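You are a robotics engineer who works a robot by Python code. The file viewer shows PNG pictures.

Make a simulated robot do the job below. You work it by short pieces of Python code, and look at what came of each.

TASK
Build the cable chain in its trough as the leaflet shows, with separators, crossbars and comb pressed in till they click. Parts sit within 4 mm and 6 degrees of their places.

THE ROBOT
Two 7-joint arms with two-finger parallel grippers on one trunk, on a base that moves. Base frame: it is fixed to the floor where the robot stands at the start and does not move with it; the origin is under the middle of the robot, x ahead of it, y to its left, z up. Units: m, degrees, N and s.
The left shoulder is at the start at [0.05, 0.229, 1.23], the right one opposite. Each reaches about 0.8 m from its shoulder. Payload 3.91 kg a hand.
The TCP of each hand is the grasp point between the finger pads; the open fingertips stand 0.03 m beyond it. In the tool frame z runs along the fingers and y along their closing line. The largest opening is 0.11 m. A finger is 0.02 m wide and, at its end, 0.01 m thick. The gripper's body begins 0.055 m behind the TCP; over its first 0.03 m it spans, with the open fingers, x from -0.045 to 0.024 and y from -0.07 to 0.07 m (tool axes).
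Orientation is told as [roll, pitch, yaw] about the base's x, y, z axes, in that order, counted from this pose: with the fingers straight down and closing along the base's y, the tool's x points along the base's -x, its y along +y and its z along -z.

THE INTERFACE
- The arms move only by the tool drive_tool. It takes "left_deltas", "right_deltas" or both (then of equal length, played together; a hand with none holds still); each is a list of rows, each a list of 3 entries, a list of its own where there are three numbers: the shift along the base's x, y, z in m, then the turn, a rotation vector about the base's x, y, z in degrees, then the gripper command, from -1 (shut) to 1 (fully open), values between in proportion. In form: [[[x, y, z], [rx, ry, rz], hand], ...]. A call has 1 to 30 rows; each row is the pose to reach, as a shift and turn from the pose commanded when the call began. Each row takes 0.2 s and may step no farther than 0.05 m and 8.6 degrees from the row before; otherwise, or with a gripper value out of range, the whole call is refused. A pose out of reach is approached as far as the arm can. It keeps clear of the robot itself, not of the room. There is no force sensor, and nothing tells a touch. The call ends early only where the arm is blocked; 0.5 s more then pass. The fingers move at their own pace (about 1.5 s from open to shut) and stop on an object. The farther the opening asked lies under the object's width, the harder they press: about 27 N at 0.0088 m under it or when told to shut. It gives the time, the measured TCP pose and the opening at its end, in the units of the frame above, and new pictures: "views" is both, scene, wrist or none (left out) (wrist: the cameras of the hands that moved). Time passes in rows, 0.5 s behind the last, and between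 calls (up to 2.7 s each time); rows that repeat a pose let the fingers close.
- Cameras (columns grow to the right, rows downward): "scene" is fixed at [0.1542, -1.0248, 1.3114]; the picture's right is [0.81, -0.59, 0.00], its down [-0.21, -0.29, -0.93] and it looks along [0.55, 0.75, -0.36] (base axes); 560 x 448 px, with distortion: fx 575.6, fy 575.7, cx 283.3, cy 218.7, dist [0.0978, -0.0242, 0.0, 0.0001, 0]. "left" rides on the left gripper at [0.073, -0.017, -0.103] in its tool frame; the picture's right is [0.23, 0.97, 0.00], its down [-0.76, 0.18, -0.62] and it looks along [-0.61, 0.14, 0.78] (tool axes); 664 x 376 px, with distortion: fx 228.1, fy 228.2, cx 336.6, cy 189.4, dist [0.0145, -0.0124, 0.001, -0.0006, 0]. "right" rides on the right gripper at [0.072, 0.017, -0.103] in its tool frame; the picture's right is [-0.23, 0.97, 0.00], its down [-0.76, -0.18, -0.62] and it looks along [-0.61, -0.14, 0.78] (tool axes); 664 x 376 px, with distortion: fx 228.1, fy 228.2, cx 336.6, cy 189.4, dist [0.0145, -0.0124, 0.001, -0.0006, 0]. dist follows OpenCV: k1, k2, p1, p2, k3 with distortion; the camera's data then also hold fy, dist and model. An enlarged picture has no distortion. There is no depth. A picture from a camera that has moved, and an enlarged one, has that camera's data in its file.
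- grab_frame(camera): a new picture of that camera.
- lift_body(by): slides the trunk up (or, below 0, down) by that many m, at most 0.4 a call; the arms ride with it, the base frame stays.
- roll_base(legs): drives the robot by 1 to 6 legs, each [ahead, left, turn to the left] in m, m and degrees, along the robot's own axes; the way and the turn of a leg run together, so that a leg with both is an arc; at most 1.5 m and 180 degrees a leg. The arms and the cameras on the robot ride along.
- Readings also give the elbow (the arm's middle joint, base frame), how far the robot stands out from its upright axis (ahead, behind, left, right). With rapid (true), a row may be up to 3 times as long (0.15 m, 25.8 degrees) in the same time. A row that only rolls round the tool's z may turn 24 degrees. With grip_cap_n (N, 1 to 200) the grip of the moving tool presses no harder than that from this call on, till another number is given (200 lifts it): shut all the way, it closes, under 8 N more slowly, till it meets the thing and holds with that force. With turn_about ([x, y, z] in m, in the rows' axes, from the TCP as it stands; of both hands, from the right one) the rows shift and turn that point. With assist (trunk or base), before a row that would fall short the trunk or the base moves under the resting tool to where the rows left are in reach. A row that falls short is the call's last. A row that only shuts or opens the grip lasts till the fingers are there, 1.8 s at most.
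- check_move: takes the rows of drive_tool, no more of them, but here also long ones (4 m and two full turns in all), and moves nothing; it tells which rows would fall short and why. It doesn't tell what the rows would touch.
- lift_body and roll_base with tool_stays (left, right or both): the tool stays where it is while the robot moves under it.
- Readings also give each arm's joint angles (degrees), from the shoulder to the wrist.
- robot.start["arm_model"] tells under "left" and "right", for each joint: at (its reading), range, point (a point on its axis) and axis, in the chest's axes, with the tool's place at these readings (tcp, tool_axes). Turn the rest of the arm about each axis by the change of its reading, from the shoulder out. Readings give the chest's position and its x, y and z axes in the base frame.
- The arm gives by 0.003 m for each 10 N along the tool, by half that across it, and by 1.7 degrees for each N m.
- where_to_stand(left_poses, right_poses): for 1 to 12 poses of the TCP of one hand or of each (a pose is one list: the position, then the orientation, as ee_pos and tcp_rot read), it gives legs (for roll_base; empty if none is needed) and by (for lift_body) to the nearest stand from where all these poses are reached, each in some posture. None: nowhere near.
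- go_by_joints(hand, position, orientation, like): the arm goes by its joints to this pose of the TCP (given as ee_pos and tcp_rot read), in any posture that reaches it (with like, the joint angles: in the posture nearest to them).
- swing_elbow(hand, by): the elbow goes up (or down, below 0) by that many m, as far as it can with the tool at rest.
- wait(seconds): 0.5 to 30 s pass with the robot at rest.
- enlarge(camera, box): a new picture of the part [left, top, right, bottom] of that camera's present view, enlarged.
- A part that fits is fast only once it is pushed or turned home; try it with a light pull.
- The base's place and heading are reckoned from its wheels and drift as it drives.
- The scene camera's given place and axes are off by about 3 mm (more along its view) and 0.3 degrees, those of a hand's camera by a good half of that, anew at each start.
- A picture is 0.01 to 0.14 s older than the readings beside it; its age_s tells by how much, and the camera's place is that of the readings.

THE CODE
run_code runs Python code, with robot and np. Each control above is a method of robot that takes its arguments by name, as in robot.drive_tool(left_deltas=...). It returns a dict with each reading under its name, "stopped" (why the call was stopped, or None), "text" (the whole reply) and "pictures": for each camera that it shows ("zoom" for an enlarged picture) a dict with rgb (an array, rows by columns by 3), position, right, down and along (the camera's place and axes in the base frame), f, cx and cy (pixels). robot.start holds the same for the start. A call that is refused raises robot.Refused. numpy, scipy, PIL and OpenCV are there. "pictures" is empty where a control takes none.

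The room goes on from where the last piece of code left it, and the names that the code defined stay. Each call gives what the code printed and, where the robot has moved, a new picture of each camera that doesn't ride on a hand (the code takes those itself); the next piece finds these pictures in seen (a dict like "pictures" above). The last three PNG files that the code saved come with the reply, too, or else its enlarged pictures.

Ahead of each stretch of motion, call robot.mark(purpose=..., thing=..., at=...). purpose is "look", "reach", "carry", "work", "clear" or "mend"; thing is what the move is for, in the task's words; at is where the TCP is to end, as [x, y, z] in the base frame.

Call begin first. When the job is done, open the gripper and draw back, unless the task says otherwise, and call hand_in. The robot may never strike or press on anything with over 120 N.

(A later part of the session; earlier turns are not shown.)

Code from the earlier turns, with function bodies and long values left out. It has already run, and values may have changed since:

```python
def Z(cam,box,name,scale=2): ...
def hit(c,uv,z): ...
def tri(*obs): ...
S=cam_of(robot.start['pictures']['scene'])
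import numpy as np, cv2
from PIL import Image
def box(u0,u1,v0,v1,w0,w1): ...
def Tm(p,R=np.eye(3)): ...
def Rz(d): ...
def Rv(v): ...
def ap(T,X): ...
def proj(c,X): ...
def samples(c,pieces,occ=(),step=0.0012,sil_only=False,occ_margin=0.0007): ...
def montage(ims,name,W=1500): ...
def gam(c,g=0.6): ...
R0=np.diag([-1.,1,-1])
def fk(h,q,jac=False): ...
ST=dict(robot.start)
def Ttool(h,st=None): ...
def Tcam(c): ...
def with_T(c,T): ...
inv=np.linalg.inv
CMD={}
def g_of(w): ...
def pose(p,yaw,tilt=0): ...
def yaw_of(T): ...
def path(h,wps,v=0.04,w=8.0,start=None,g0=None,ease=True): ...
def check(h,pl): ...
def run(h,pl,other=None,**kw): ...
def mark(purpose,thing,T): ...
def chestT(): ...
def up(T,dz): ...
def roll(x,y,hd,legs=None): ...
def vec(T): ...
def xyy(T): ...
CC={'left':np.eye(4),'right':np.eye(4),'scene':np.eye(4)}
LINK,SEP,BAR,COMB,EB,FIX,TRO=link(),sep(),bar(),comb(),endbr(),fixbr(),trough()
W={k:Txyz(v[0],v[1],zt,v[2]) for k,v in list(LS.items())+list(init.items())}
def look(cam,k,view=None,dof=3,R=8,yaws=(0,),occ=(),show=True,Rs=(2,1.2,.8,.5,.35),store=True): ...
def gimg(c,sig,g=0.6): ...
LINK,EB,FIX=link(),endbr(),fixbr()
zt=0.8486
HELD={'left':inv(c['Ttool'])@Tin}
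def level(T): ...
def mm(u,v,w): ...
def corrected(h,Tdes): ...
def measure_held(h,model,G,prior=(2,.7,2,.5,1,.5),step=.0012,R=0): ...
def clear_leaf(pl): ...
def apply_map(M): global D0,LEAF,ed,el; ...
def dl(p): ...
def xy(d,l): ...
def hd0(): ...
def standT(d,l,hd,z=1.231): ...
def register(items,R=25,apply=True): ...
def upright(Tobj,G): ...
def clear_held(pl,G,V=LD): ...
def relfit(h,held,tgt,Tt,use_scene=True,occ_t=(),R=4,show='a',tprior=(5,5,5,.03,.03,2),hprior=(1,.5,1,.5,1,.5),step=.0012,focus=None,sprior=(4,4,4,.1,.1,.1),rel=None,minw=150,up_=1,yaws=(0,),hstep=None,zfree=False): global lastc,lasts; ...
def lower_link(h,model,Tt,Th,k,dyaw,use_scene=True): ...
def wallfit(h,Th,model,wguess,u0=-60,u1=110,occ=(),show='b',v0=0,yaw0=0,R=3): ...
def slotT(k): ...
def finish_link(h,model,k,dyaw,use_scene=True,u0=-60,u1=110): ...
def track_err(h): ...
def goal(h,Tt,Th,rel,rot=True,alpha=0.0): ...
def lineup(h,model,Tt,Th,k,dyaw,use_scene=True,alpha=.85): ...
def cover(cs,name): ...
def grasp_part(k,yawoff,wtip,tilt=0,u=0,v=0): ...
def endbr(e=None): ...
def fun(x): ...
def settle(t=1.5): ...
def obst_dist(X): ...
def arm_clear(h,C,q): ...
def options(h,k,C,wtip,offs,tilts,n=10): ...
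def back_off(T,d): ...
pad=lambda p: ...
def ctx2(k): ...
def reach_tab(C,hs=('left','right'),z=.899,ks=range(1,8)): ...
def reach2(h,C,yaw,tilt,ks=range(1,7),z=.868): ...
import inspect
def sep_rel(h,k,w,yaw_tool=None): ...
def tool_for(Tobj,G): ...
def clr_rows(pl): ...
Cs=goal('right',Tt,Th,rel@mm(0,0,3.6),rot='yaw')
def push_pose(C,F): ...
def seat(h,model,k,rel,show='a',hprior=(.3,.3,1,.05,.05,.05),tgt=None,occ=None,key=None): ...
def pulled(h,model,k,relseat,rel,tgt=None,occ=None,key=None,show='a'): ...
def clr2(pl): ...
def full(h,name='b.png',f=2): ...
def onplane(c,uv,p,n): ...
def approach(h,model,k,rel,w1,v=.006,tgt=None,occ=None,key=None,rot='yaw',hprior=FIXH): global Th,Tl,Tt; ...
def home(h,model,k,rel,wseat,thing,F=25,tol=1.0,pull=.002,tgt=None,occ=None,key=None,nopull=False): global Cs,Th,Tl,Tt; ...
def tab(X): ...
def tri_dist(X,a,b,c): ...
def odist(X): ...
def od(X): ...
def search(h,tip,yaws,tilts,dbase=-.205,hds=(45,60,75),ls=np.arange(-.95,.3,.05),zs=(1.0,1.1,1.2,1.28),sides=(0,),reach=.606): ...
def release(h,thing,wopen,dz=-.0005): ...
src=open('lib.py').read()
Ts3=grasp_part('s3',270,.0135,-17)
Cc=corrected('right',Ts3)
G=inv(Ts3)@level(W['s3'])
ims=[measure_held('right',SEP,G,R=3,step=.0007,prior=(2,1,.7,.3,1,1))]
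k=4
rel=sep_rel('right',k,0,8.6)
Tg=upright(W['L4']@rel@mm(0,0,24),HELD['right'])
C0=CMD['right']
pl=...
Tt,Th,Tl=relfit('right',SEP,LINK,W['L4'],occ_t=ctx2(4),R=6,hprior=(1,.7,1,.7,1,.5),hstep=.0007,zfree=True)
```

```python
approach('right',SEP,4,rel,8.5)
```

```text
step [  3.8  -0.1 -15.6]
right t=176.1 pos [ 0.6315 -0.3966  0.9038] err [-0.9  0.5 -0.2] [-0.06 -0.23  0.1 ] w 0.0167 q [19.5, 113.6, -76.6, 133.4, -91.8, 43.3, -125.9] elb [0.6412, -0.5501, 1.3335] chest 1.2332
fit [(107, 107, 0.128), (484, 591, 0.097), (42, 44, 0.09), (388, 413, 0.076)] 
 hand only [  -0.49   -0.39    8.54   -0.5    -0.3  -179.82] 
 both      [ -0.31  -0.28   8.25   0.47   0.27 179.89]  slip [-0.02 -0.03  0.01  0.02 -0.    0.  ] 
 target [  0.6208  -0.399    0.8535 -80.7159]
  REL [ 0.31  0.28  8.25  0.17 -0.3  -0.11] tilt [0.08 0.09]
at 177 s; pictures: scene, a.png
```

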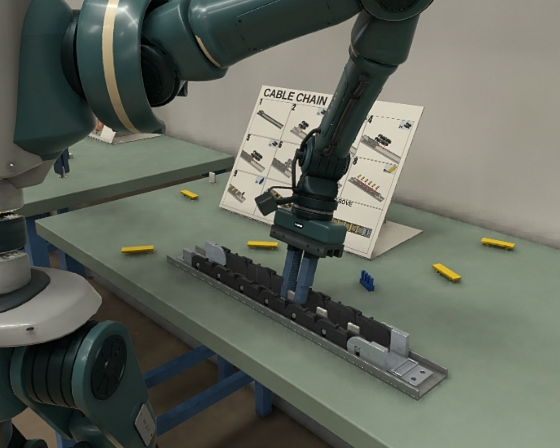

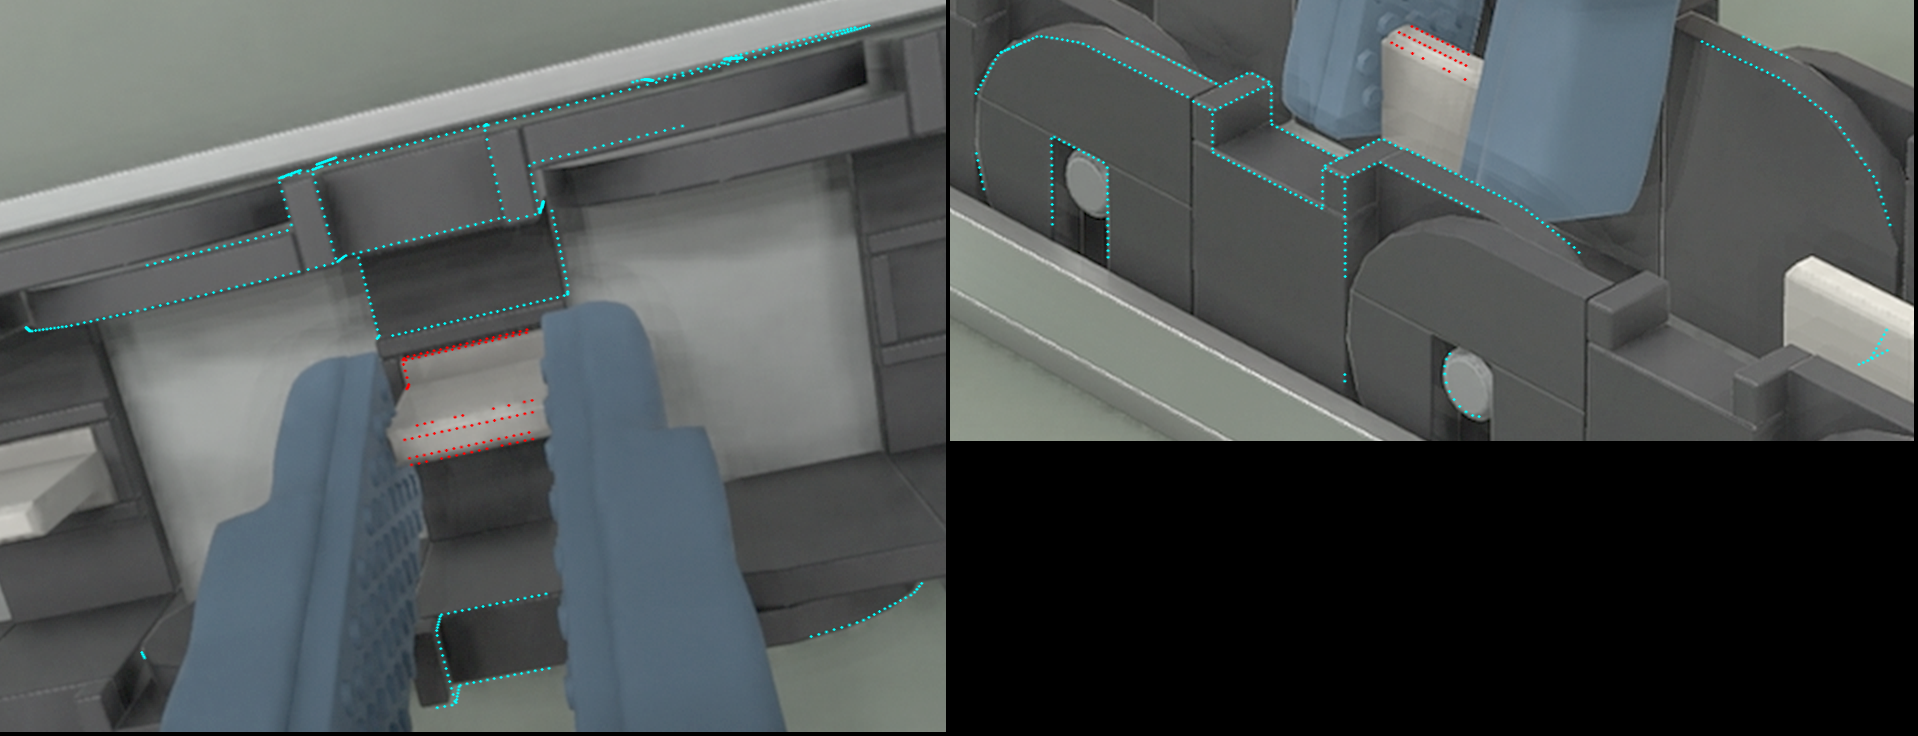

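```python
home('right',SEP,4,rel,3.6,'separator',tol=1.5,pull=.0015)
```

```text
step [ 0.3 -0.2 -4.7]
right t=177.6 pos [ 0.6315 -0.3968  0.8997] err [-1.2  0.6  1.9] [-0.08 -0.13 -0.01] w 0.0167 q [19.2, 112.7, -76.8, 132.7, -92.3, 43.1, -125.7] elb [0.6453, -0.5518, 1.3295] chest 1.2333
fit [(81, 85, 0.063), (527, 594, 0.107), (26, 31, 0.071), (378, 402, 0.081)] 
 hand only [  0.27  -0.15   5.78   0.6    0.55 179.94] 
 both      [   0.21   -0.13    5.66   -0.59   -0.57 -179.97]  slip [-0.29  0.14  0.99  0.02  0.    0.  ] 
 target [  0.6207  -0.398    0.8527 -80.9286]
  REL [-0.21  0.13  5.66  0.36 -0.37  0.03] tilt [0.09 0.09]
NOT ENTERED
at 178 s; pictures: scene, a.png
```

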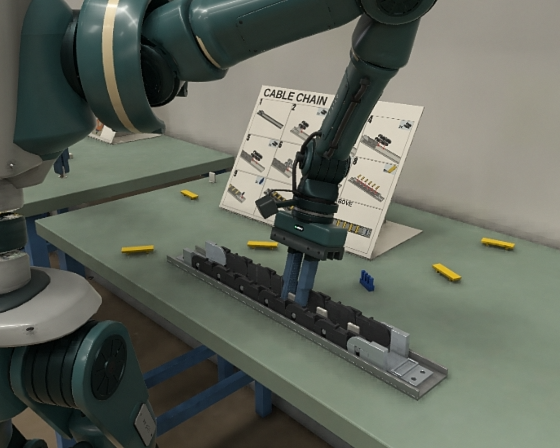

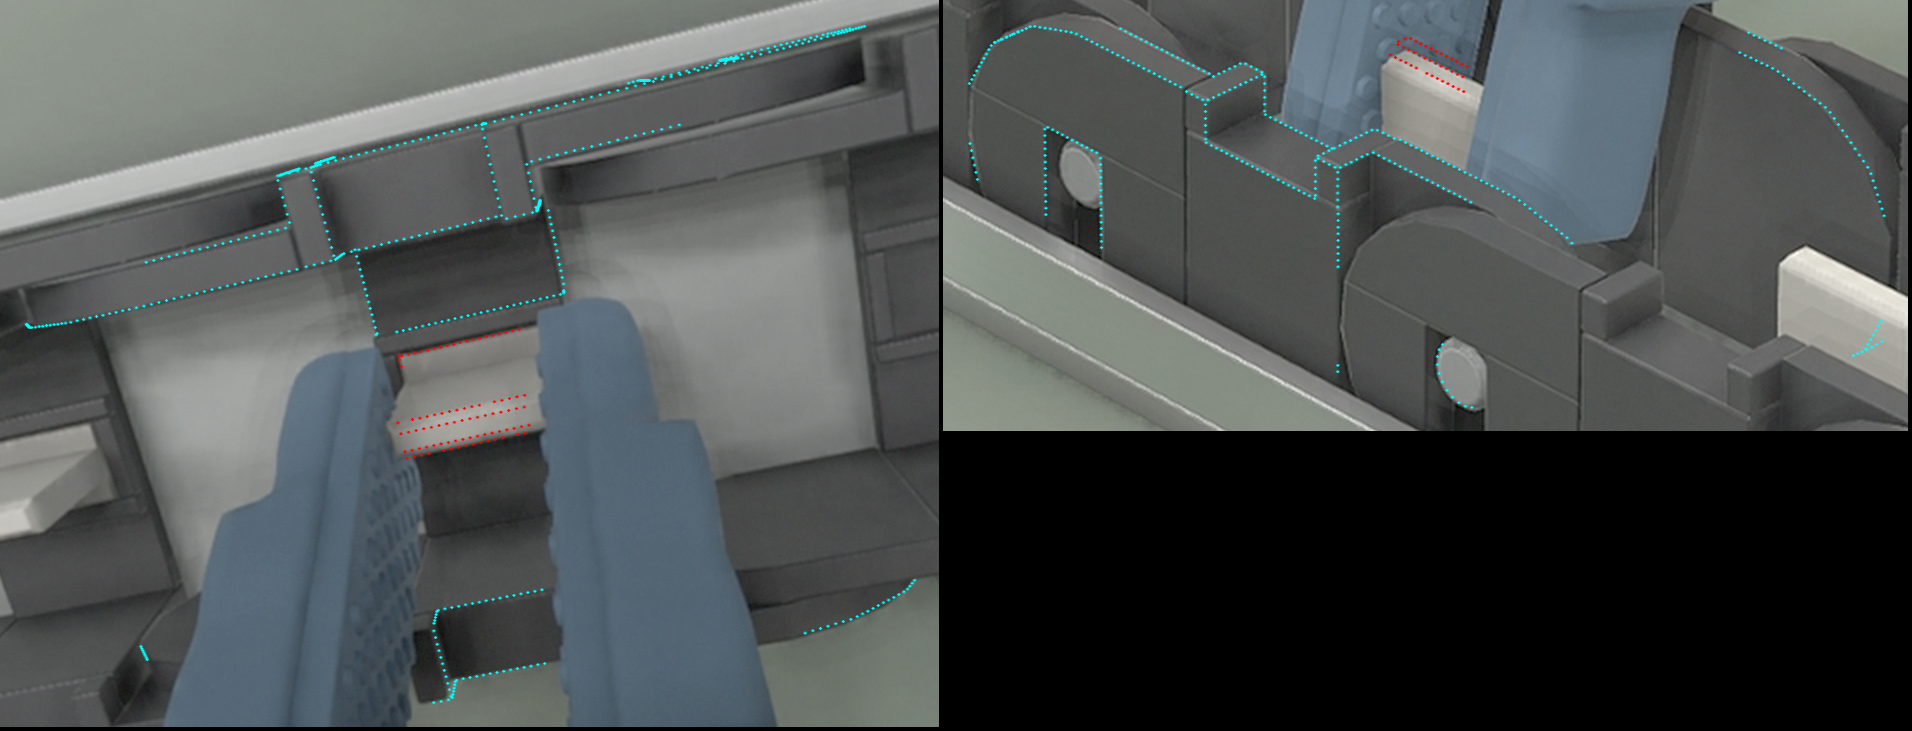

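```python
def edge_score(s,pcs,occ,sig=1.2):
    im=gimg(s,sig);I,J,t,SIL=samples(s,pcs,occ,0.0007);V=np.vstack(pcs)
    if len(I)<5:return 0
    X=V[I]+(V[J]-V[I])*t[:,None];uv=proj(s,X);tan=proj(s,X+(V[J]-V[I])*0.01)-uv;tan/=np.linalg.norm(tan,axis=1)[:,None]+1e-12;n=np.c_[-tan[:,1],tan[:,0]]
    f=lambda p:cv2.remap(im,p[None,:,0].astype('f4'),p[None,:,1].astype('f4'),cv2.INTER_LINEAR,borderMode=cv2.BORDER_REPLICATE)[0]
    e=np.linalg.norm(f(uv+1.5*n)-f(uv-1.5*n),axis=1);w=np.where(SIL,1,.15);return float((np.minimum(e,60)*w).sum()/w.sum())
_src=inspect.getsource(relfit)
_src=_src.replace("    def fun(x):\n","""    if use_scene and len(held)<=8:
        los=ap(Tt,np.vstack(tgt).mean(0))-c['position'];los/=np.linalg.norm(los);ts=np.arange(-.004,.00401,.00025)
        sc=[edge_score(s,place(Tm(-t*los)@Th,held),place(Tm(-t*los),s['occ'])+place(Tt,list(tgt)+list(occ_t))) for t in ts];tb=ts[int(np.argmax(sc))]
        Tt=Tm(tb*los)@Tt;s=with_T(s,Tm(tb*los)@Tcam(s));print('los',round(tb*1000,2),round(max(sc),1))
    def fun(x):
""",1)
exec(_src);RELSRC=_src
Tt,Th,Tl=seat('right',SEP,4,rel)
```

```text
los -2.0 45.2
fit [(113, 117, 0.083), (420, 622, 0.1), (41, 43, 0.082), (373, 399, 0.081)] 
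 hand only [  0.3   -0.13   5.6    0.6    0.53 179.9 ] 
 both      [   0.42    0.49    3.58   -0.57   -0.53 -179.97]  slip [-0.28 -0.03  0.26  0.    0.    0.  ] 
 target [  0.6202  -0.3978   0.8541 -80.9243]
  REL [-0.42 -0.49  3.58  0.33 -0.36  0.03] tilt [0.09 0.11]
at 178 s; pictures: a.png
```

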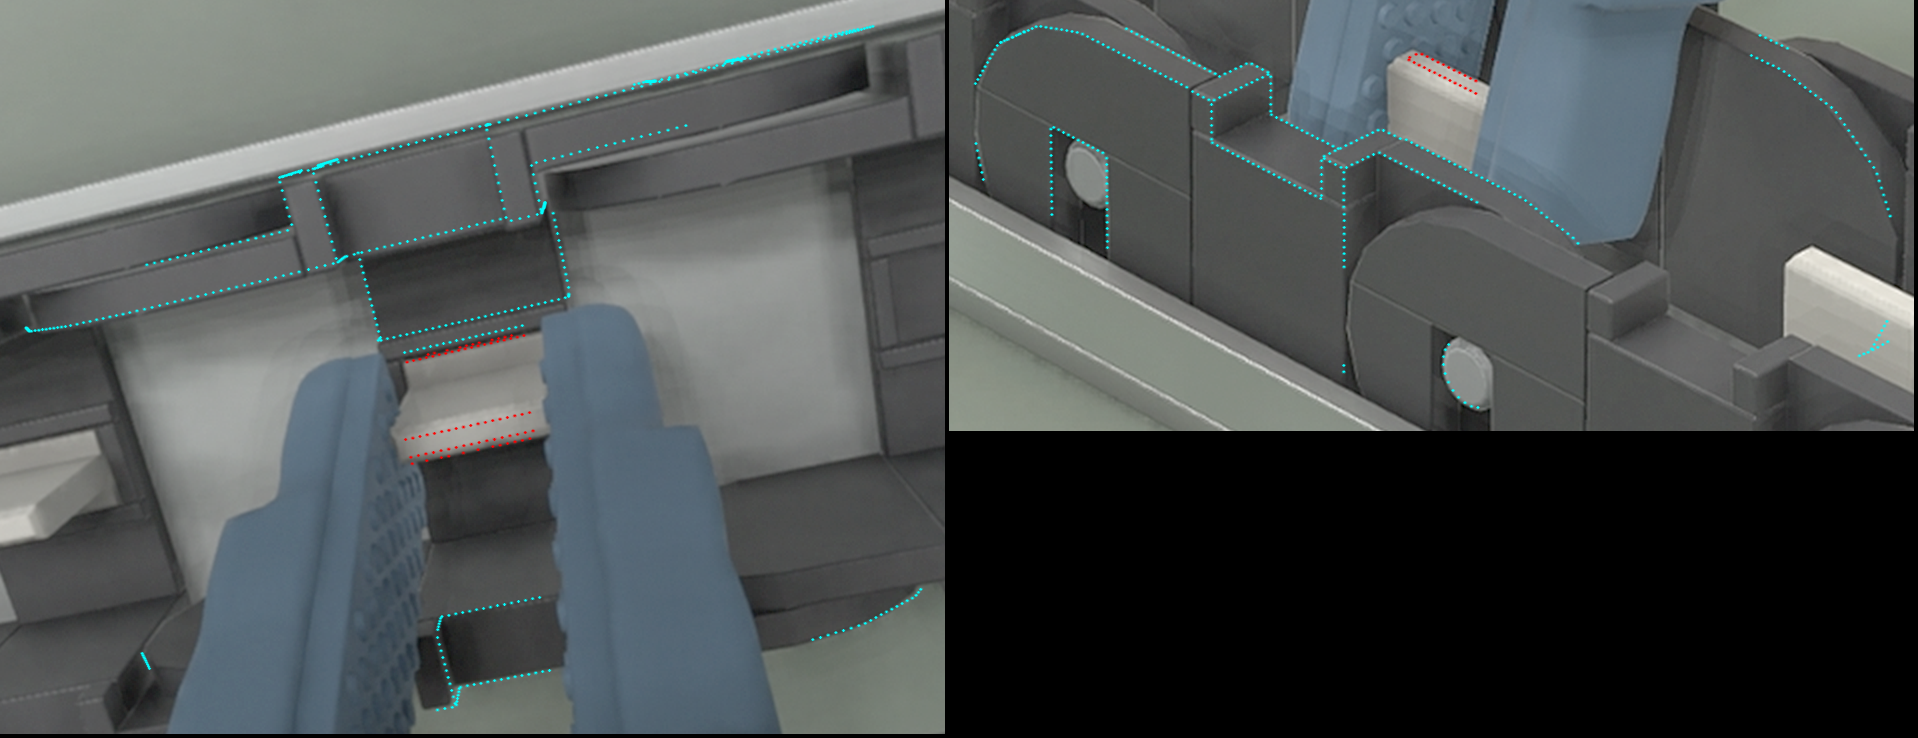

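```python
def presspull(h,model,k,rel,F=25,pull=.0015,tgt=None,occ=None,key=None):
    Cp=push_pose(Cs,F);Cu=up(Cs,pull);W[key or 'L%d'%k]=Tt
    pl=path(h,[dict(T=Cp,v=.003)])+[(Cp,-1)]*2
    run(h,pl+path(h,[dict(T=Cu,v=.004)],start=Cp)+[(Cu,-1)])
    return pulled(h,model,k,inv(Tt)@Th,rel,tgt=tgt,occ=occ,key=key,show='b')
_=presspull('right',SEP,4,rel)
```

```text
right t=179.3 pos [ 0.6322 -0.3966  0.9012] err [-0.5  0.8  0.4] [-0.06 -0.23 -0.01] w 0.0167 q [19.2, 113.1, -76.6, 133.1, -92.2, 43.0, -125.8] elb [0.6445, -0.5504, 1.3337] chest 1.233
los 0.75 52.2
fit [(97, 100, 0.067), (437, 611, 0.113), (45, 45, 0.093), (380, 402, 0.084)] 
 hand only [  -0.03    0.09    2.45   -1.99   -2.03 -179.88] 
 both      [  0.64   0.24   3.24   0.18   0.98 179.96]  slip [-0.38 -0.09  0.05 -0.03  0.    0.  ] 
 target [  0.6223  -0.3979   0.856  -80.7427]
  REL [-0.64 -0.24  3.24  0.63 -0.11 -0.04] link lifted 1.9 [0.56 0.35]
at 179 s; pictures: scene, b.png
```

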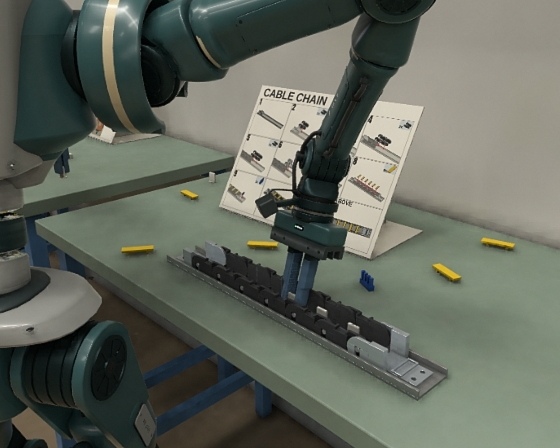

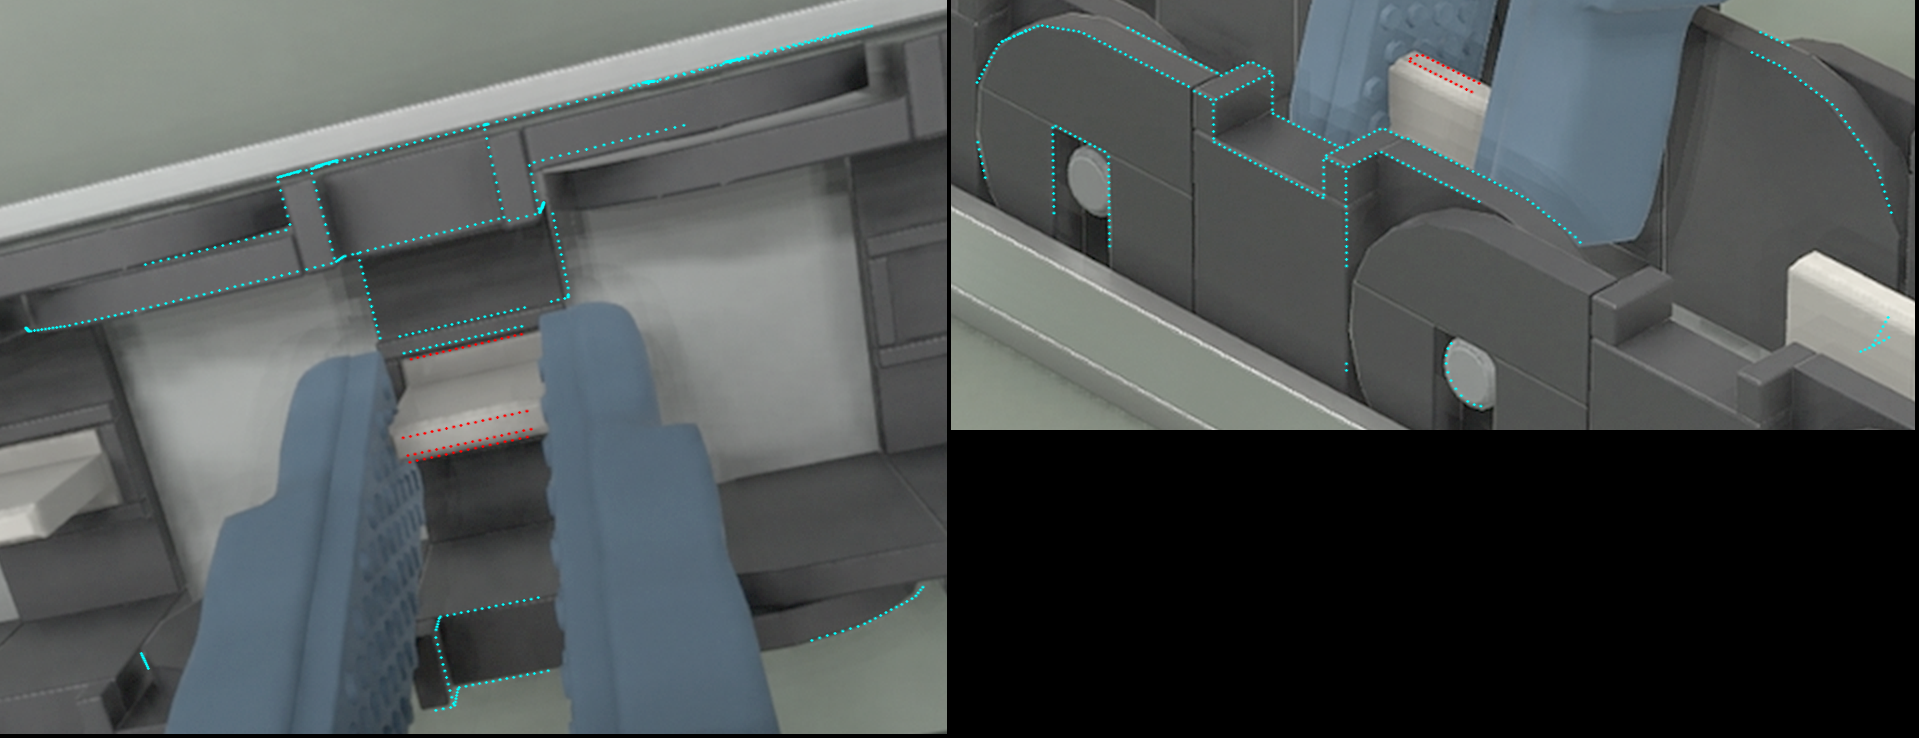

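```python
Sc=with_T(S,Tcam(S)@CC['scene']);Cn=chestT();Ci=inv(Cn)
for uv in[(101,303),(127,335),(133,370),(157,432),(108,350)]:
    print(uv,[ (ap(Ci,onplane(Sc,uv,ap(Cn,np.array([x,0,0])),Cn[:3,0]))+[0,0,Cn[2,3]]).round(3).tolist() for x in(-.1,0,.1)])
c=Z('scene',[0,230,272,448],'a',2) 
print(ap(Ci,CMD['left'][:3,3]),ap(Ci,CMD['right'][:3,3]))
CLL=standT(-.205,.1,-75,1.1)
for y in(98.6,-81.4): reach2('left',CLL,y,0,range(1,5))
reach2('left',CLL,98.6,-20,range(1,5))
```

```text
(101, 303) [[-0.1, -0.199, 0.966], [-0.0, -0.141, 0.905], [0.1, -0.084, 0.843]]
(127, 335) [[-0.1, -0.228, 0.925], [-0.0, -0.175, 0.856], [0.1, -0.123, 0.787]]
(133, 370) [[-0.1, -0.231, 0.875], [-0.0, -0.179, 0.797], [0.1, -0.127, 0.72]]
(157, 432) [[-0.1, -0.255, 0.784], [-0.0, -0.208, 0.69], [0.1, -0.16, 0.597]]
(108, 350) [[-0.1, -0.201, 0.9], [-0.0, -0.143, 0.828], [0.1, -0.086, 0.755]]
[ 0.4401  0.1585 -0.2514] [ 0.1199 -0.4039 -0.3322]
left 98.6 0 1:6 j2[30,45] j6[56,111] j7[30,39] | 2:8 j2[28,36] j6[76,111] j7[26,32] | 3:4 j2[18,25] j6[69,95] j7[17,23] | 4:1 j2[7,7] j6[83,83] j7[6,6]
left -81.4 0 1:4 j2[43,45] j6[76,101] j7[-141,-140] | 2:5 j2[23,33] j6[60,106] j7[-156,-148] | 3:4 j2[23,25] j6[80,99] j7[-158,-156] | 4:-
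left 98.6 -20 1:7 j2[41,56] j6[42,77] j7[47,55] | 2:6 j2[36,47] j6[44,98] j7[30,46] | 3:3 j2[23,37] j6[38,83] j7[32,38] | 4:6 j2[19,28] j6[46,81] j7[23,28]
at 179 s; pictures: a.png
```

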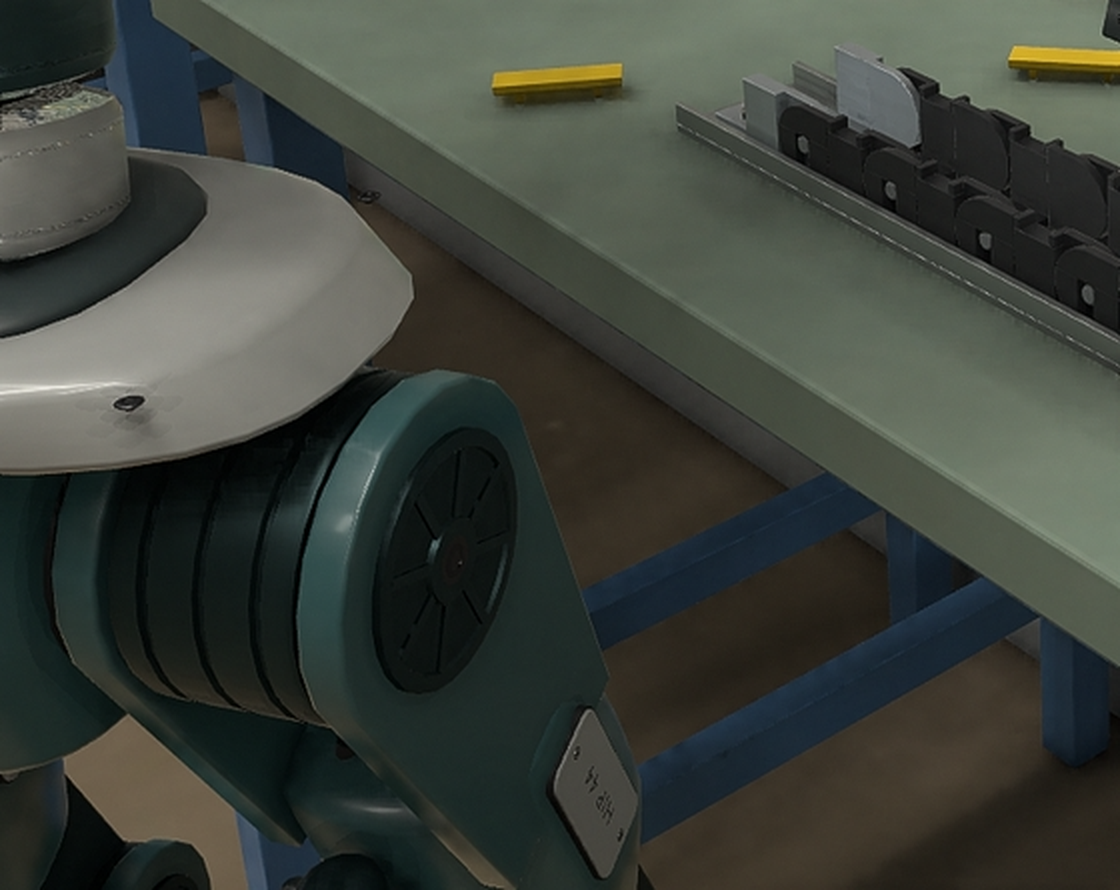

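```python
Cd=up(Cs,-.0005);Cn=chestT();hw=np.degrees(np.arctan2(Cn[1,0],Cn[0,0]))
pr=ap(Cn,np.array([.38,-.16,0]));pr[2]=1.15
Trest=pose(pr,hw-165,0)
pl=path('right',[dict(T=back_off(Cd,.04),v=.02),dict(T=pose([.66,-.30,1.03],-30,-10)),dict(T=Trest,g=g_of(.036))],start=Cd,g0=g_of(.03))
pll=path('left',[dict(T=up(CMD['left'],.15),v=.012)])
print(len(pl),check('right',pl),check('left',pll),min(c[0] for c in clr2(pl)))
```

```text
20 right hand would fall short: row 10, 11 (row 10: joint 4 at its end (1 is at the shoulder); short by 0.025 m and 8.0 degrees; another posture of the arm reaches the last pose; with assist the robot looks for a place from which the rows are in reach) every row is in reach 0.193
at 179 s; pictures: scene
```

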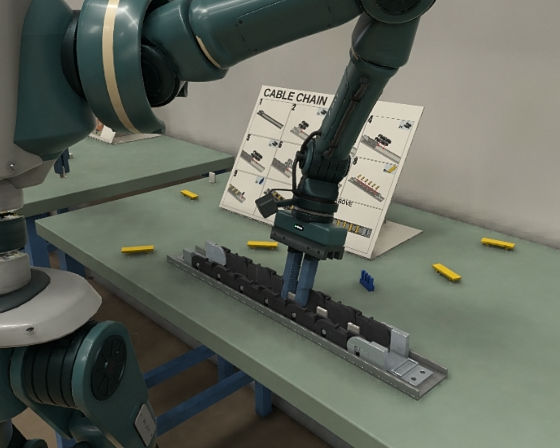

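```python
pr=ap(Cn,np.array([.38,-.19,0]));pr[2]=1.12
Trest=pose(pr,hw-165,0)
pl=path('right',[dict(T=back_off(Cd,.04),v=.02),dict(T=pose([.705,-.29,.99],-30,-10)),dict(T=pose([.70,-.15,1.06],-80,-3)),dict(T=Trest,g=g_of(.036))],start=Cd,g0=g_of(.03))
print(len(pl),check('right',pl),min(c[0] for c in clr2(pl)))
```

```text
20 every row is in reach 0.141
at 179 s; pictures: scene
```

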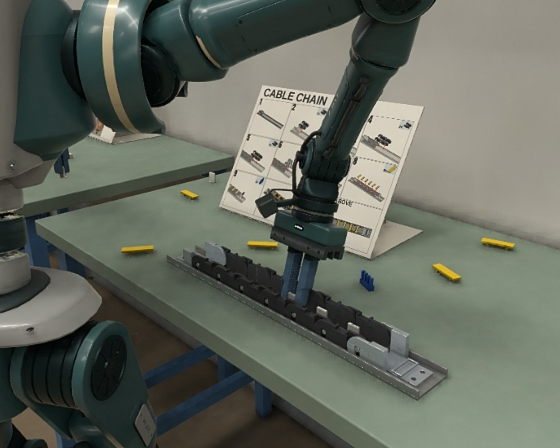

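```python
release('right','separator',.030)
mark('clear','separator',Trest);run('right',pl,other=pll)
P6=full('right')
print(tab(np.array([ST['right_elbow'],ST['left_elbow']])))
```

```text
right t=180.2 pos [ 0.6336 -0.3967  0.9   ] err [0.9 0.7 1.2] [ 0.02 -0.12  0.06] w 0.0301 q [19.1, 112.8, -76.7, 132.7, -92.1, 42.9, -126.0] elb [0.6439, -0.551, 1.3317] chest 1.2332
right t=184.8 pos [ 0.6685 -0.0603  1.1219] err [-0.6  2.2  1.9] [-0.07 -0.31 -0.16] w 0.036 q [77.8, 46.7, -59.5, 119.5, -86.9, 113.0, 56.4] elb [0.7681, -0.3174, 1.1948] chest 1.2316
left t=184.8 pos [0.4679 0.2283 1.1304] err [-0.5 -0.3 -1.2] [-0.26 -0.25  0.2 ] w 0.003 q [97.8, 40.8, -83.7, 104.2, -81.2, 99.3, -58.6] elb [0.1832, 0.3133, 1.2665] chest 1.2316
[[ 0.2721 -0.4243  1.1948]
 [-0.2141  0.2853  1.2665]]
at 185 s; pictures: scene, b.png
```

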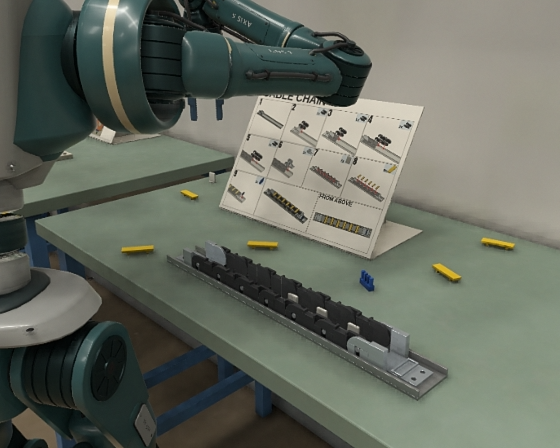

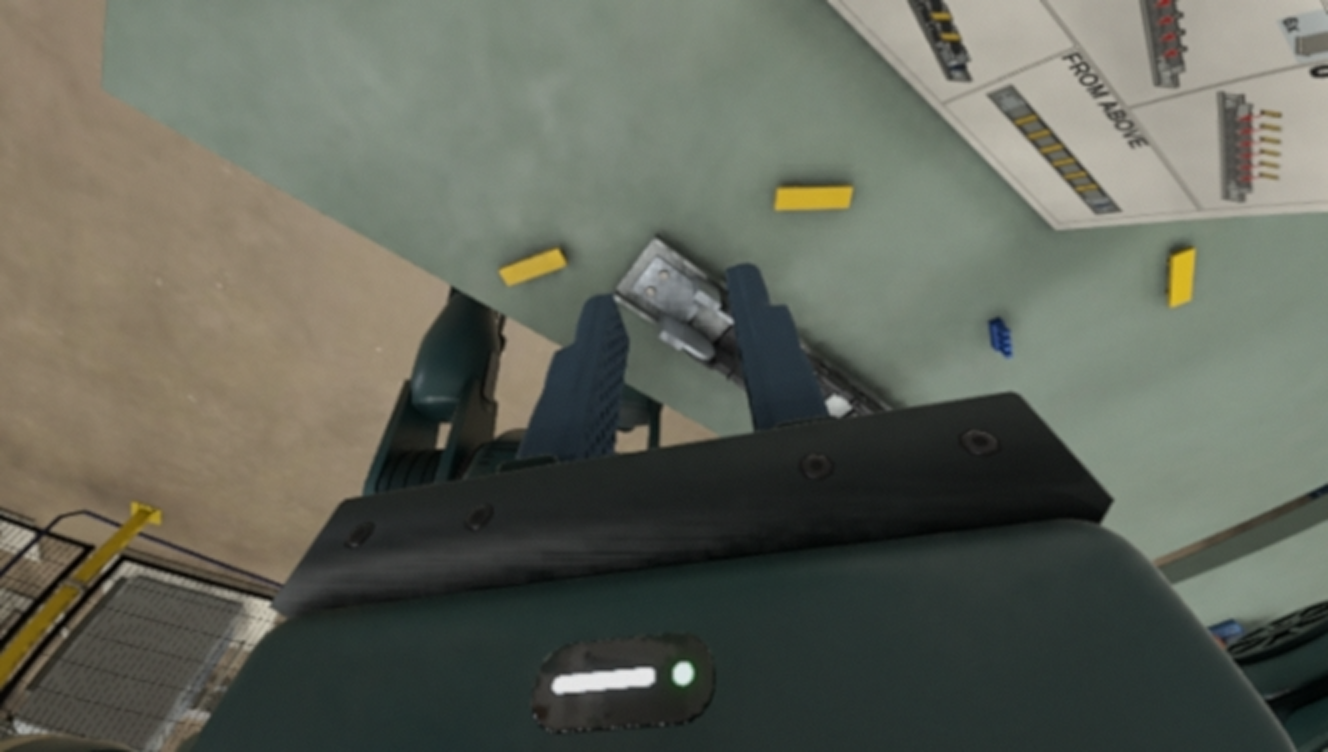

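```python
def legs_for(stands):
    C=chestT();p=C[:2,3];h0=np.degrees(np.arctan2(C[1,0],C[0,0]));out=[]
    for d,l,hd in stands:
        q=xy(d,l);h1=hd+hd0();t=(h1-h0+180)%360-180;v=Rz(-(h0+t/2))[:2,:2]@(q-p)/np.sinc(t/360);out.append([float(v[0]),float(v[1]),float(t)]);p=q;h0=h1
    return out
lg=legs_for([(-.29,-.10,-15),(-.30,.08,-72)]);print(lg)
mark('carry','separator',np.r_[xy(.0,-.29),1.13])
r=roll(0,0,0,legs=lg)
P7=full('right')
```

```text
[[-0.0592363706574055, 0.14433863133669492, -50.93622252973984], [-0.1367264944443407, 0.12893543503748964, -57.0]]
time: 189.9
left_ee_pos: [0.4605, -0.2246, 1.1317]
left_tcp_rot: [-0.1, 0.1, -6.7]
left_gripper_width: 0.003
left_joint angles: [97.9, 40.8, -83.7, 104.2, -81.2, 99.3, -58.6]
left_elbow: [0.6278, 0.0221, 1.2682]
right_ee_pos: [0.1233, -0.3242, 1.1222]
right_tcp_rot: [0.1, 0.1, 131.1]
right_gripper_width: 0.036
right_joint angles: [77.8, 46.8, -59.4, 119.6, -86.9, 113.0, 56.2]
right_elbow: [-0.1523, -0.3385, 1.1955]
trunk travel left (down, up): [-0.452, 0.051]
robot x, y, heading: [0.1213, 0.1044, -63.8]
stands out: [0.5, 0.295, 0.478, 0.513]
chest position: [0.1237, 0.1002, 1.2328]
chest axes: [[0.4434, -0.8963, 0.0003], [0.8963, 0.4434, 0.0005], [-0.0006, 0.0, 1.0]]
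at 190 s; pictures: scene, b.png
```

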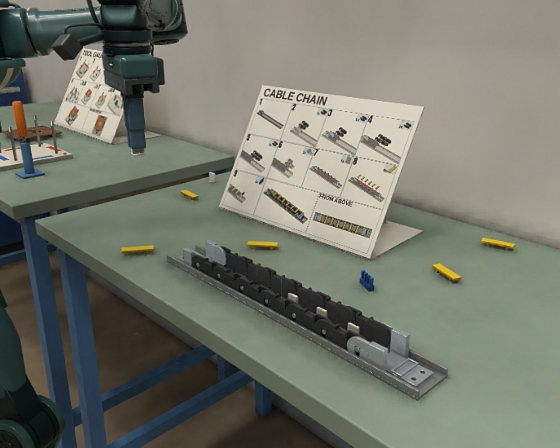

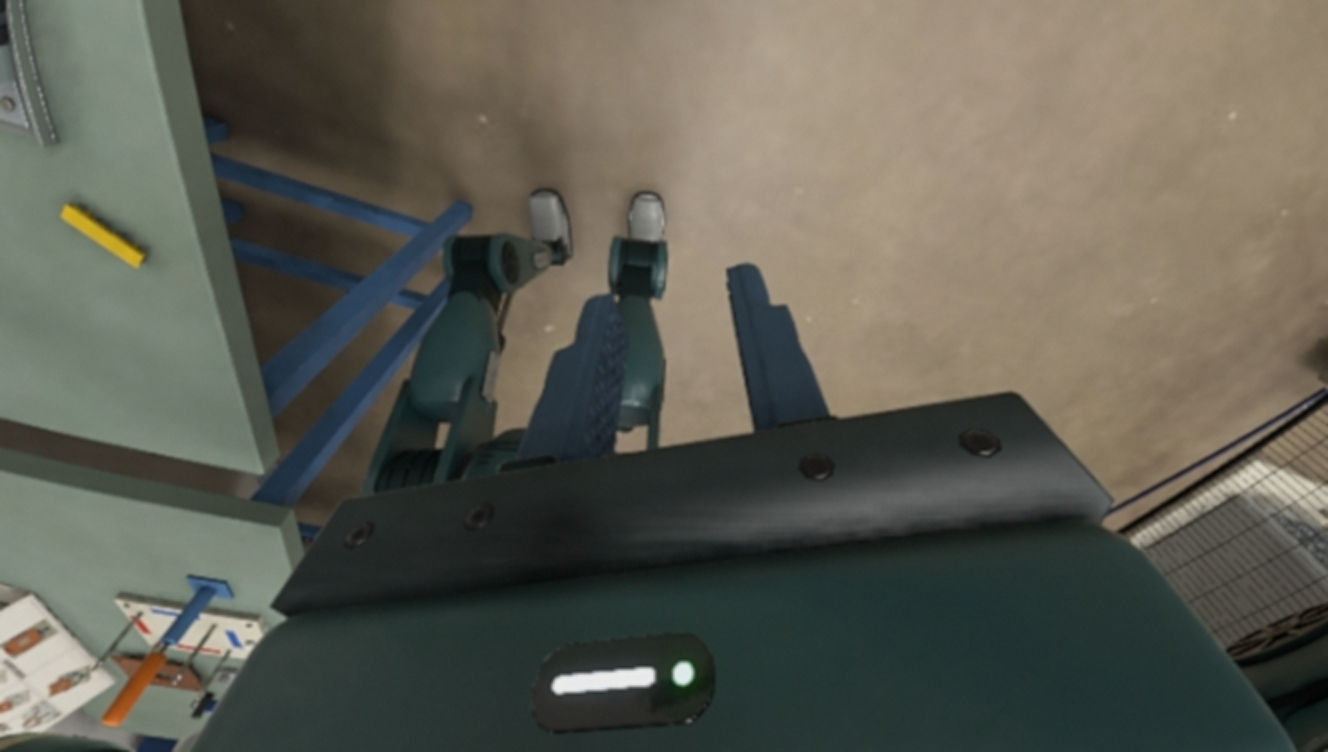

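```python
Cn=chestT();Ci=inv(Cn)
for nm,uv in dict(Lfoot_toe=(273,95),Lfoot_out=(264,100),Lheel=(280,131),Rfoot=(323,96),leg_foot=(235,105)).items():
    X=hit(P7,uv,0);print(nm,ap(Ci,X).round(3)[:2],dl(X))
for nm,uv in dict(corner=(131,237),edge=(73,0),ncorner=(141,257)).items():
    X=hit(P7,uv,zt);print(nm,dl(X))
X,e=tri((P7,np.array([222,128.])),(Sc,np.array([55,418.])));print('knee outer',ap(Ci,X),dl(X),X[2],e)
P8=full('left','a.png')
```

```text
Lfoot_toe [0.094 0.127] [-0.154   0.0331]
Lfoot_out [0.067 0.177] [-0.1142  0.0739]
Lheel [-0.103  0.115] [-0.2251  0.2161]
Rfoot [ 0.096 -0.13 ] [-0.3977 -0.0488]
leg_foot [0.036 0.334] [0.0256 0.1511]
corner [-0.0103  0.1885]
edge [-0.0193 -0.3047]
ncorner [-0.0205  0.2727]
knee outer [ 0.1074  0.2024 -0.7788] [-0.0782  0.0431] 0.4541519837269957 [0.004362737585339514, 0.004362737585339459]
at 190 s; pictures: a.png
```

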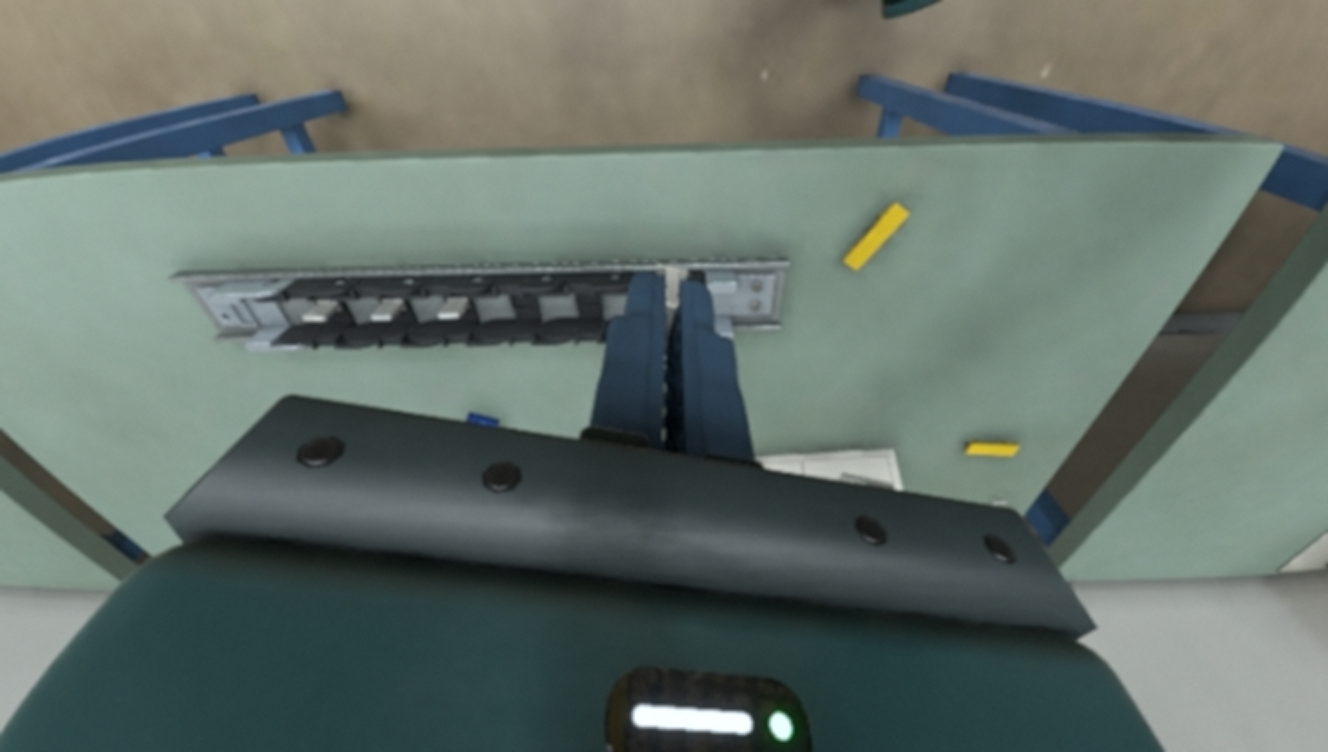

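```python
M=register([('left','b1'),('left','tr'),('left','b2'),('right','b1'),('left','L4'),('left','EB')],R=25,apply=False)
```

```text
left b1 [-2.  -6.7  0. ] -0.87 [(176, 180, 0.136)]
left tr [-3.4 -8.3 -0. ] -1.14 [(139, 188, 0.114)]
left b2 [  1.1 -10.7   0. ] -0.62 [(203, 212, 0.072)]
right b1 [-3.6 -5.3  0. ] -1.11 [(207, 233, 0.033)]
left L4 [-6.9 -6.3  0. ] -1.11 [(581, 896, 0.175)]
left EB [-9.4 -7.9 -0. ] -0.45 [(559, 802, 0.116)]
shift [-3.9503 -7.5747 -0.8255] res [-0.   0.3 -0.3  0.8  0.2  0.9  1.3 -0.8 -0.3 -1.2 -0.4 -0.2 -0.2 -1.3  0.8 -1.2 -1.1  1.5]
at 190 s; pictures: a.png
```

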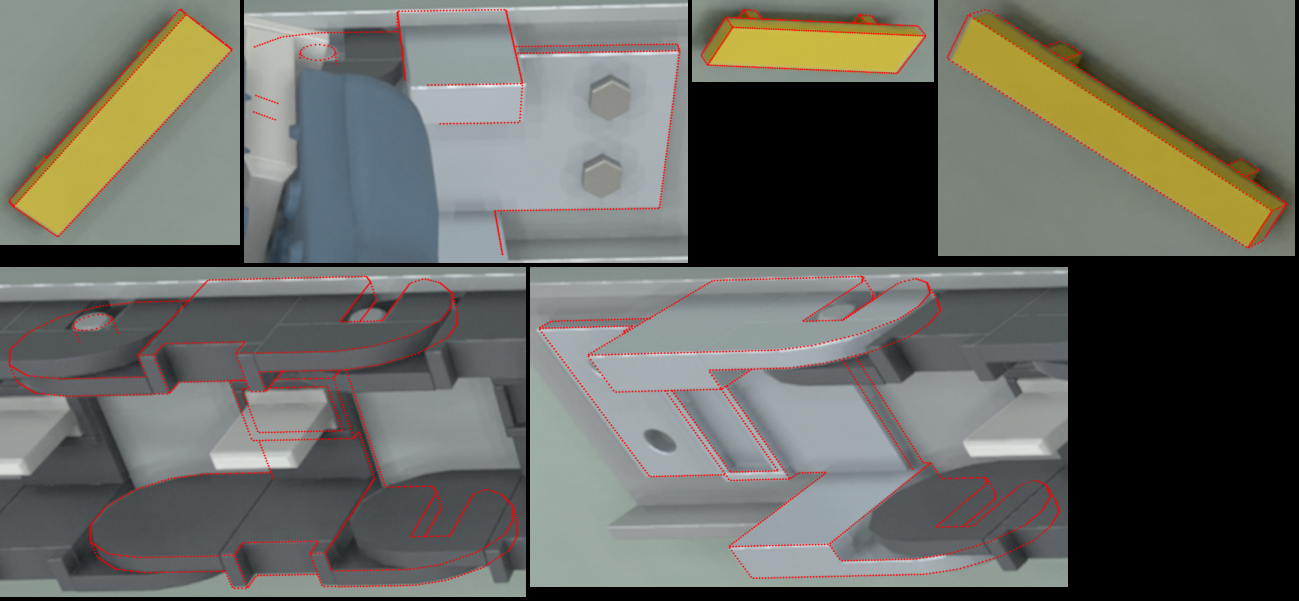

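```python
apply_map(M)
print(dl(chestT()[:3,3]),np.degrees(np.arctan2(chestT()[1,0],chestT()[0,0]))-hd0())
c=Z('scene',[20,0,220,160],None,2);c=with_T(c,Tcam(c)@CC['scene'])
im=np.ascontiguousarray(gam(c));T=Ttool('left')
HB=[box(-24,24,-56,56,-100,-55),box(-45,-24,-22,22,-100,-60),box(-36,36,-36,36,-150,-100),box(62,100,-40,0,-130,-92)]
for b in HB:
    V=ap(T,b);uv=proj(c,V)
    for i in range(8):
        for j in range(i):
            if (np.abs(b[i]-b[j])>1e-6).sum()==1: cv2.line(im,tuple(uv[i].astype(int).tolist()),tuple(uv[j].astype(int).tolist()),(255,255,0),1)
Image.fromarray(im).save('a.png')
```

```text
[-0.3041  0.0839] -71.27656559692001
at 190 s; pictures: a.png
```

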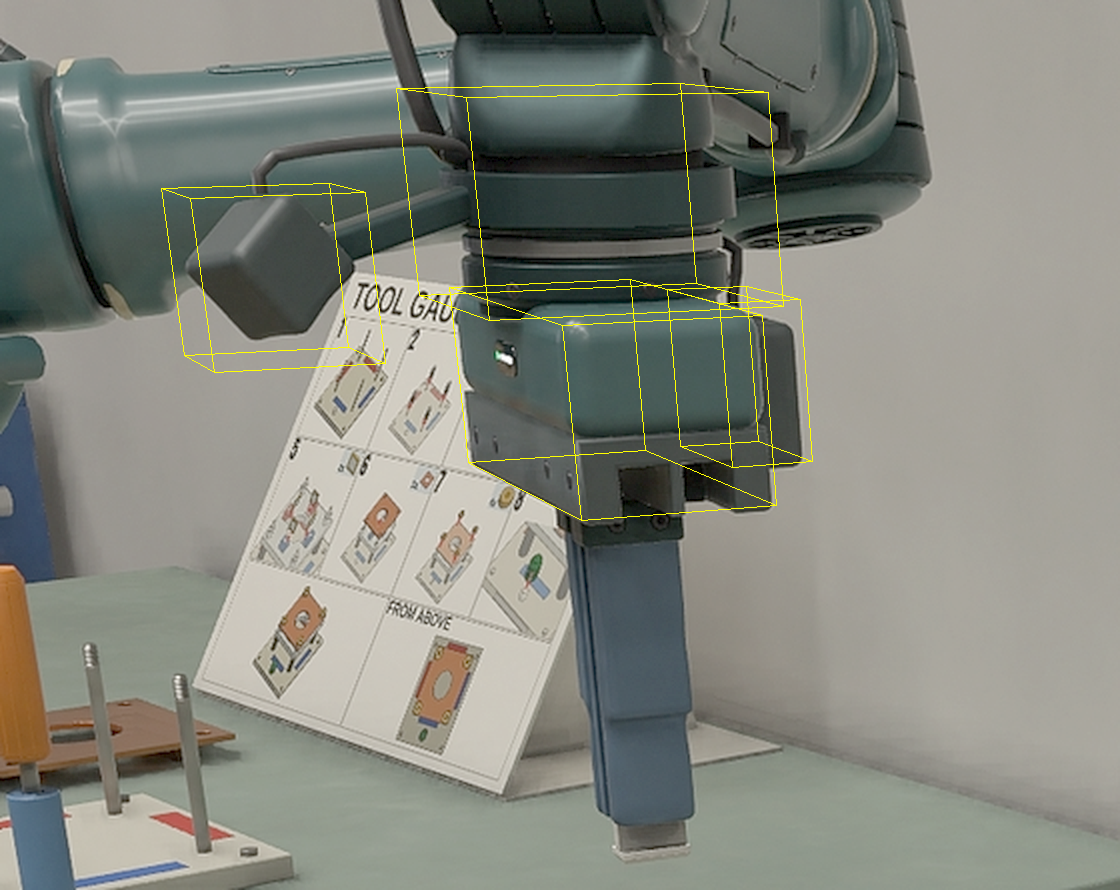

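```python
def boxpts(b,n=(4,5,3)):
    lo,hi=b.min(0),b.max(0);g=np.stack(np.meshgrid(*[np.linspace(lo[i],hi[i],n[i]) for i in range(3)],indexing='ij'),-1).reshape(-1,3);return g[((g==lo)|(g==hi)).any(1)]
def handpts(h):
    sg=-1 if h=='left' else 1;a=np.radians(np.arange(0,360,30))
    cyl=np.vstack([np.c_[.037*np.cos(a),.037*np.sin(a),np.full(12,z)] for z in(-.105,-.125,-.145)])
    cam=box(62,100,*sorted([0,sg*40]),-130,-92)
    return np.vstack([boxpts(HB[0],(3,7,4)),boxpts(HB[1],(2,3,3)),cyl,boxpts(cam,(3,3,3)),[[.05,sg*.01,-.125],[.08,sg*.02,-.145],[.05,sg*.01,-.145]]])
HP={h:handpts(h) for h in('left','right')}
def fingpts(w): 
    return np.array([[x,s*(w/2+t),z] for s in(1,-1) for x in(-.01,.01) for z,t in((.03,.0115),(.005,.017),(-.045,.017))])
def odw(X): # distance to leaflet & wall & table, world points
    return od(tab(X))
def clr_all(h,C,q,w=.036,detail=False):
    p,R,Ps=fk(h,q);Ps=ap(C,Ps);T=C@Tm(p,R);t=np.linspace(0,1,10)[:,None]
    X=np.vstack([Ps[1]+(Ps[3]-Ps[1])*t,Ps[3]+(Ps[5]-Ps[3])*t,Ps[5]+(Ps[6]-Ps[5])*t[::4]]);r=np.r_[np.full(9,.055),.068,np.linspace(.06,.042,10),np.full(3,.042)]
    Xt=tab(X);ca=od(Xt)-r;ca[:4]=1;Xh=tab(ap(T,HP[h]));ch=od(Xh);Xf=tab(ap(T,fingpts(w)));cf=np.minimum(odist(Xf)[0],odist(Xf)[1]).min()
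    if detail:
        a,b,c=odist(Xh);a2,b2,c2=odist(Xt);return dict(hand_leaf=a.min(),hand_wall=b.min(),hand_tab=c.min(),arm_leaf=(a2-r).min(),arm_wall=(b2-r).min(),arm_tab=(c2-r)[4:].min(),fing=cf)
    return ca.min(),min(ch.min(),cf)
def TT(tip,yaw,tilt,side=0):
    """tool pose from a fingertip place in table coords, yaw in the table frame"""
    R=Rz(yaw+hd0())@Rv([side,0,0])@Rv([0,-tilt,0])@R0;return Tm(np.r_[xy(tip[0],tip[1]),tip[2]]-R[:,2]*.03,R)
def handclr(h,T,w=.036):
    Xh=tab(ap(T,np.vstack([HP[h],[[0,0,-.19]]])));a,b,c=odist(Xh);r=np.r_[np.zeros(len(HP[h])),.042];return round((a-r).min(),3),round((b-r).min(),3),round((c-r).min(),3)
tip6=np.r_[dl(W['s6'][:3,3]),zt+.015];print(tip6)
for y in(105,110,115,120):
    print(y,[(tl,)+tuple(float(x) for x in handclr('left',TT(tip6,y,tl))) for tl in(-55,-60,-65,-70)])
tipb=np.r_[dl(W['b6'][:3,3]),zt+.007];print(tipb,xyy(W['b6'])[3]-hd0())
for y in(120,130,140,156):
    print(y,[(tl,)+tuple(float(x) for x in handclr('left',TT(tipb,y,tl))) for tl in(-20,-30,-40,-50,-60)])
```

```text
[ 0.6084 -0.2447  0.8636]
105 [(-55, 0.045, 0.007, 0.03), (-60, 0.041, 0.008, 0.021), (-65, 0.036, 0.01, 0.012), (-70, 0.032, 0.011, 0.003)]
110 [(-55, 0.03, 0.013, 0.03), (-60, 0.027, 0.015, 0.021), (-65, 0.023, 0.017, 0.012), (-70, 0.018, 0.018, 0.003)]
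115 [(-55, 0.015, 0.019, 0.03), (-60, 0.011, 0.022, 0.021), (-65, 0.009, 0.024, 0.012), (-70, 0.006, 0.026, 0.003)]
120 [(-55, -0.0, 0.026, 0.03), (-60, -0.005, 0.029, 0.021), (-65, -0.007, 0.032, 0.012), (-70, -0.006, 0.034, 0.003)]
[ 0.598  -0.0773  0.8556] -114.23587965156015
120 [(-20, 0.045, -0.004, 0.076), (-30, 0.044, 0.01, 0.062), (-40, 0.045, 0.023, 0.047), (-50, 0.046, 0.033, 0.03), (-60, 0.051, 0.039, 0.013)]
130 [(-20, 0.036, -0.007, 0.076), (-30, 0.037, 0.01, 0.062), (-40, 0.035, 0.028, 0.047), (-50, 0.036, 0.045, 0.03), (-60, 0.037, 0.054, 0.013)]
140 [(-20, 0.029, -0.009, 0.076), (-30, 0.024, 0.012, 0.062), (-40, 0.021, 0.033, 0.047), (-50, 0.023, 0.054, 0.03), (-60, 0.025, 0.068, 0.013)]
156 [(-20, 0.028, -0.007, 0.076), (-30, 0.009, 0.017, 0.062), (-40, -0.005, 0.042, 0.047), (-50, -0.012, 0.067, 0.03), (-60, -0.01, 0.091, 0.013)]
at 190 s; pictures: none, as the robot has not moved
```

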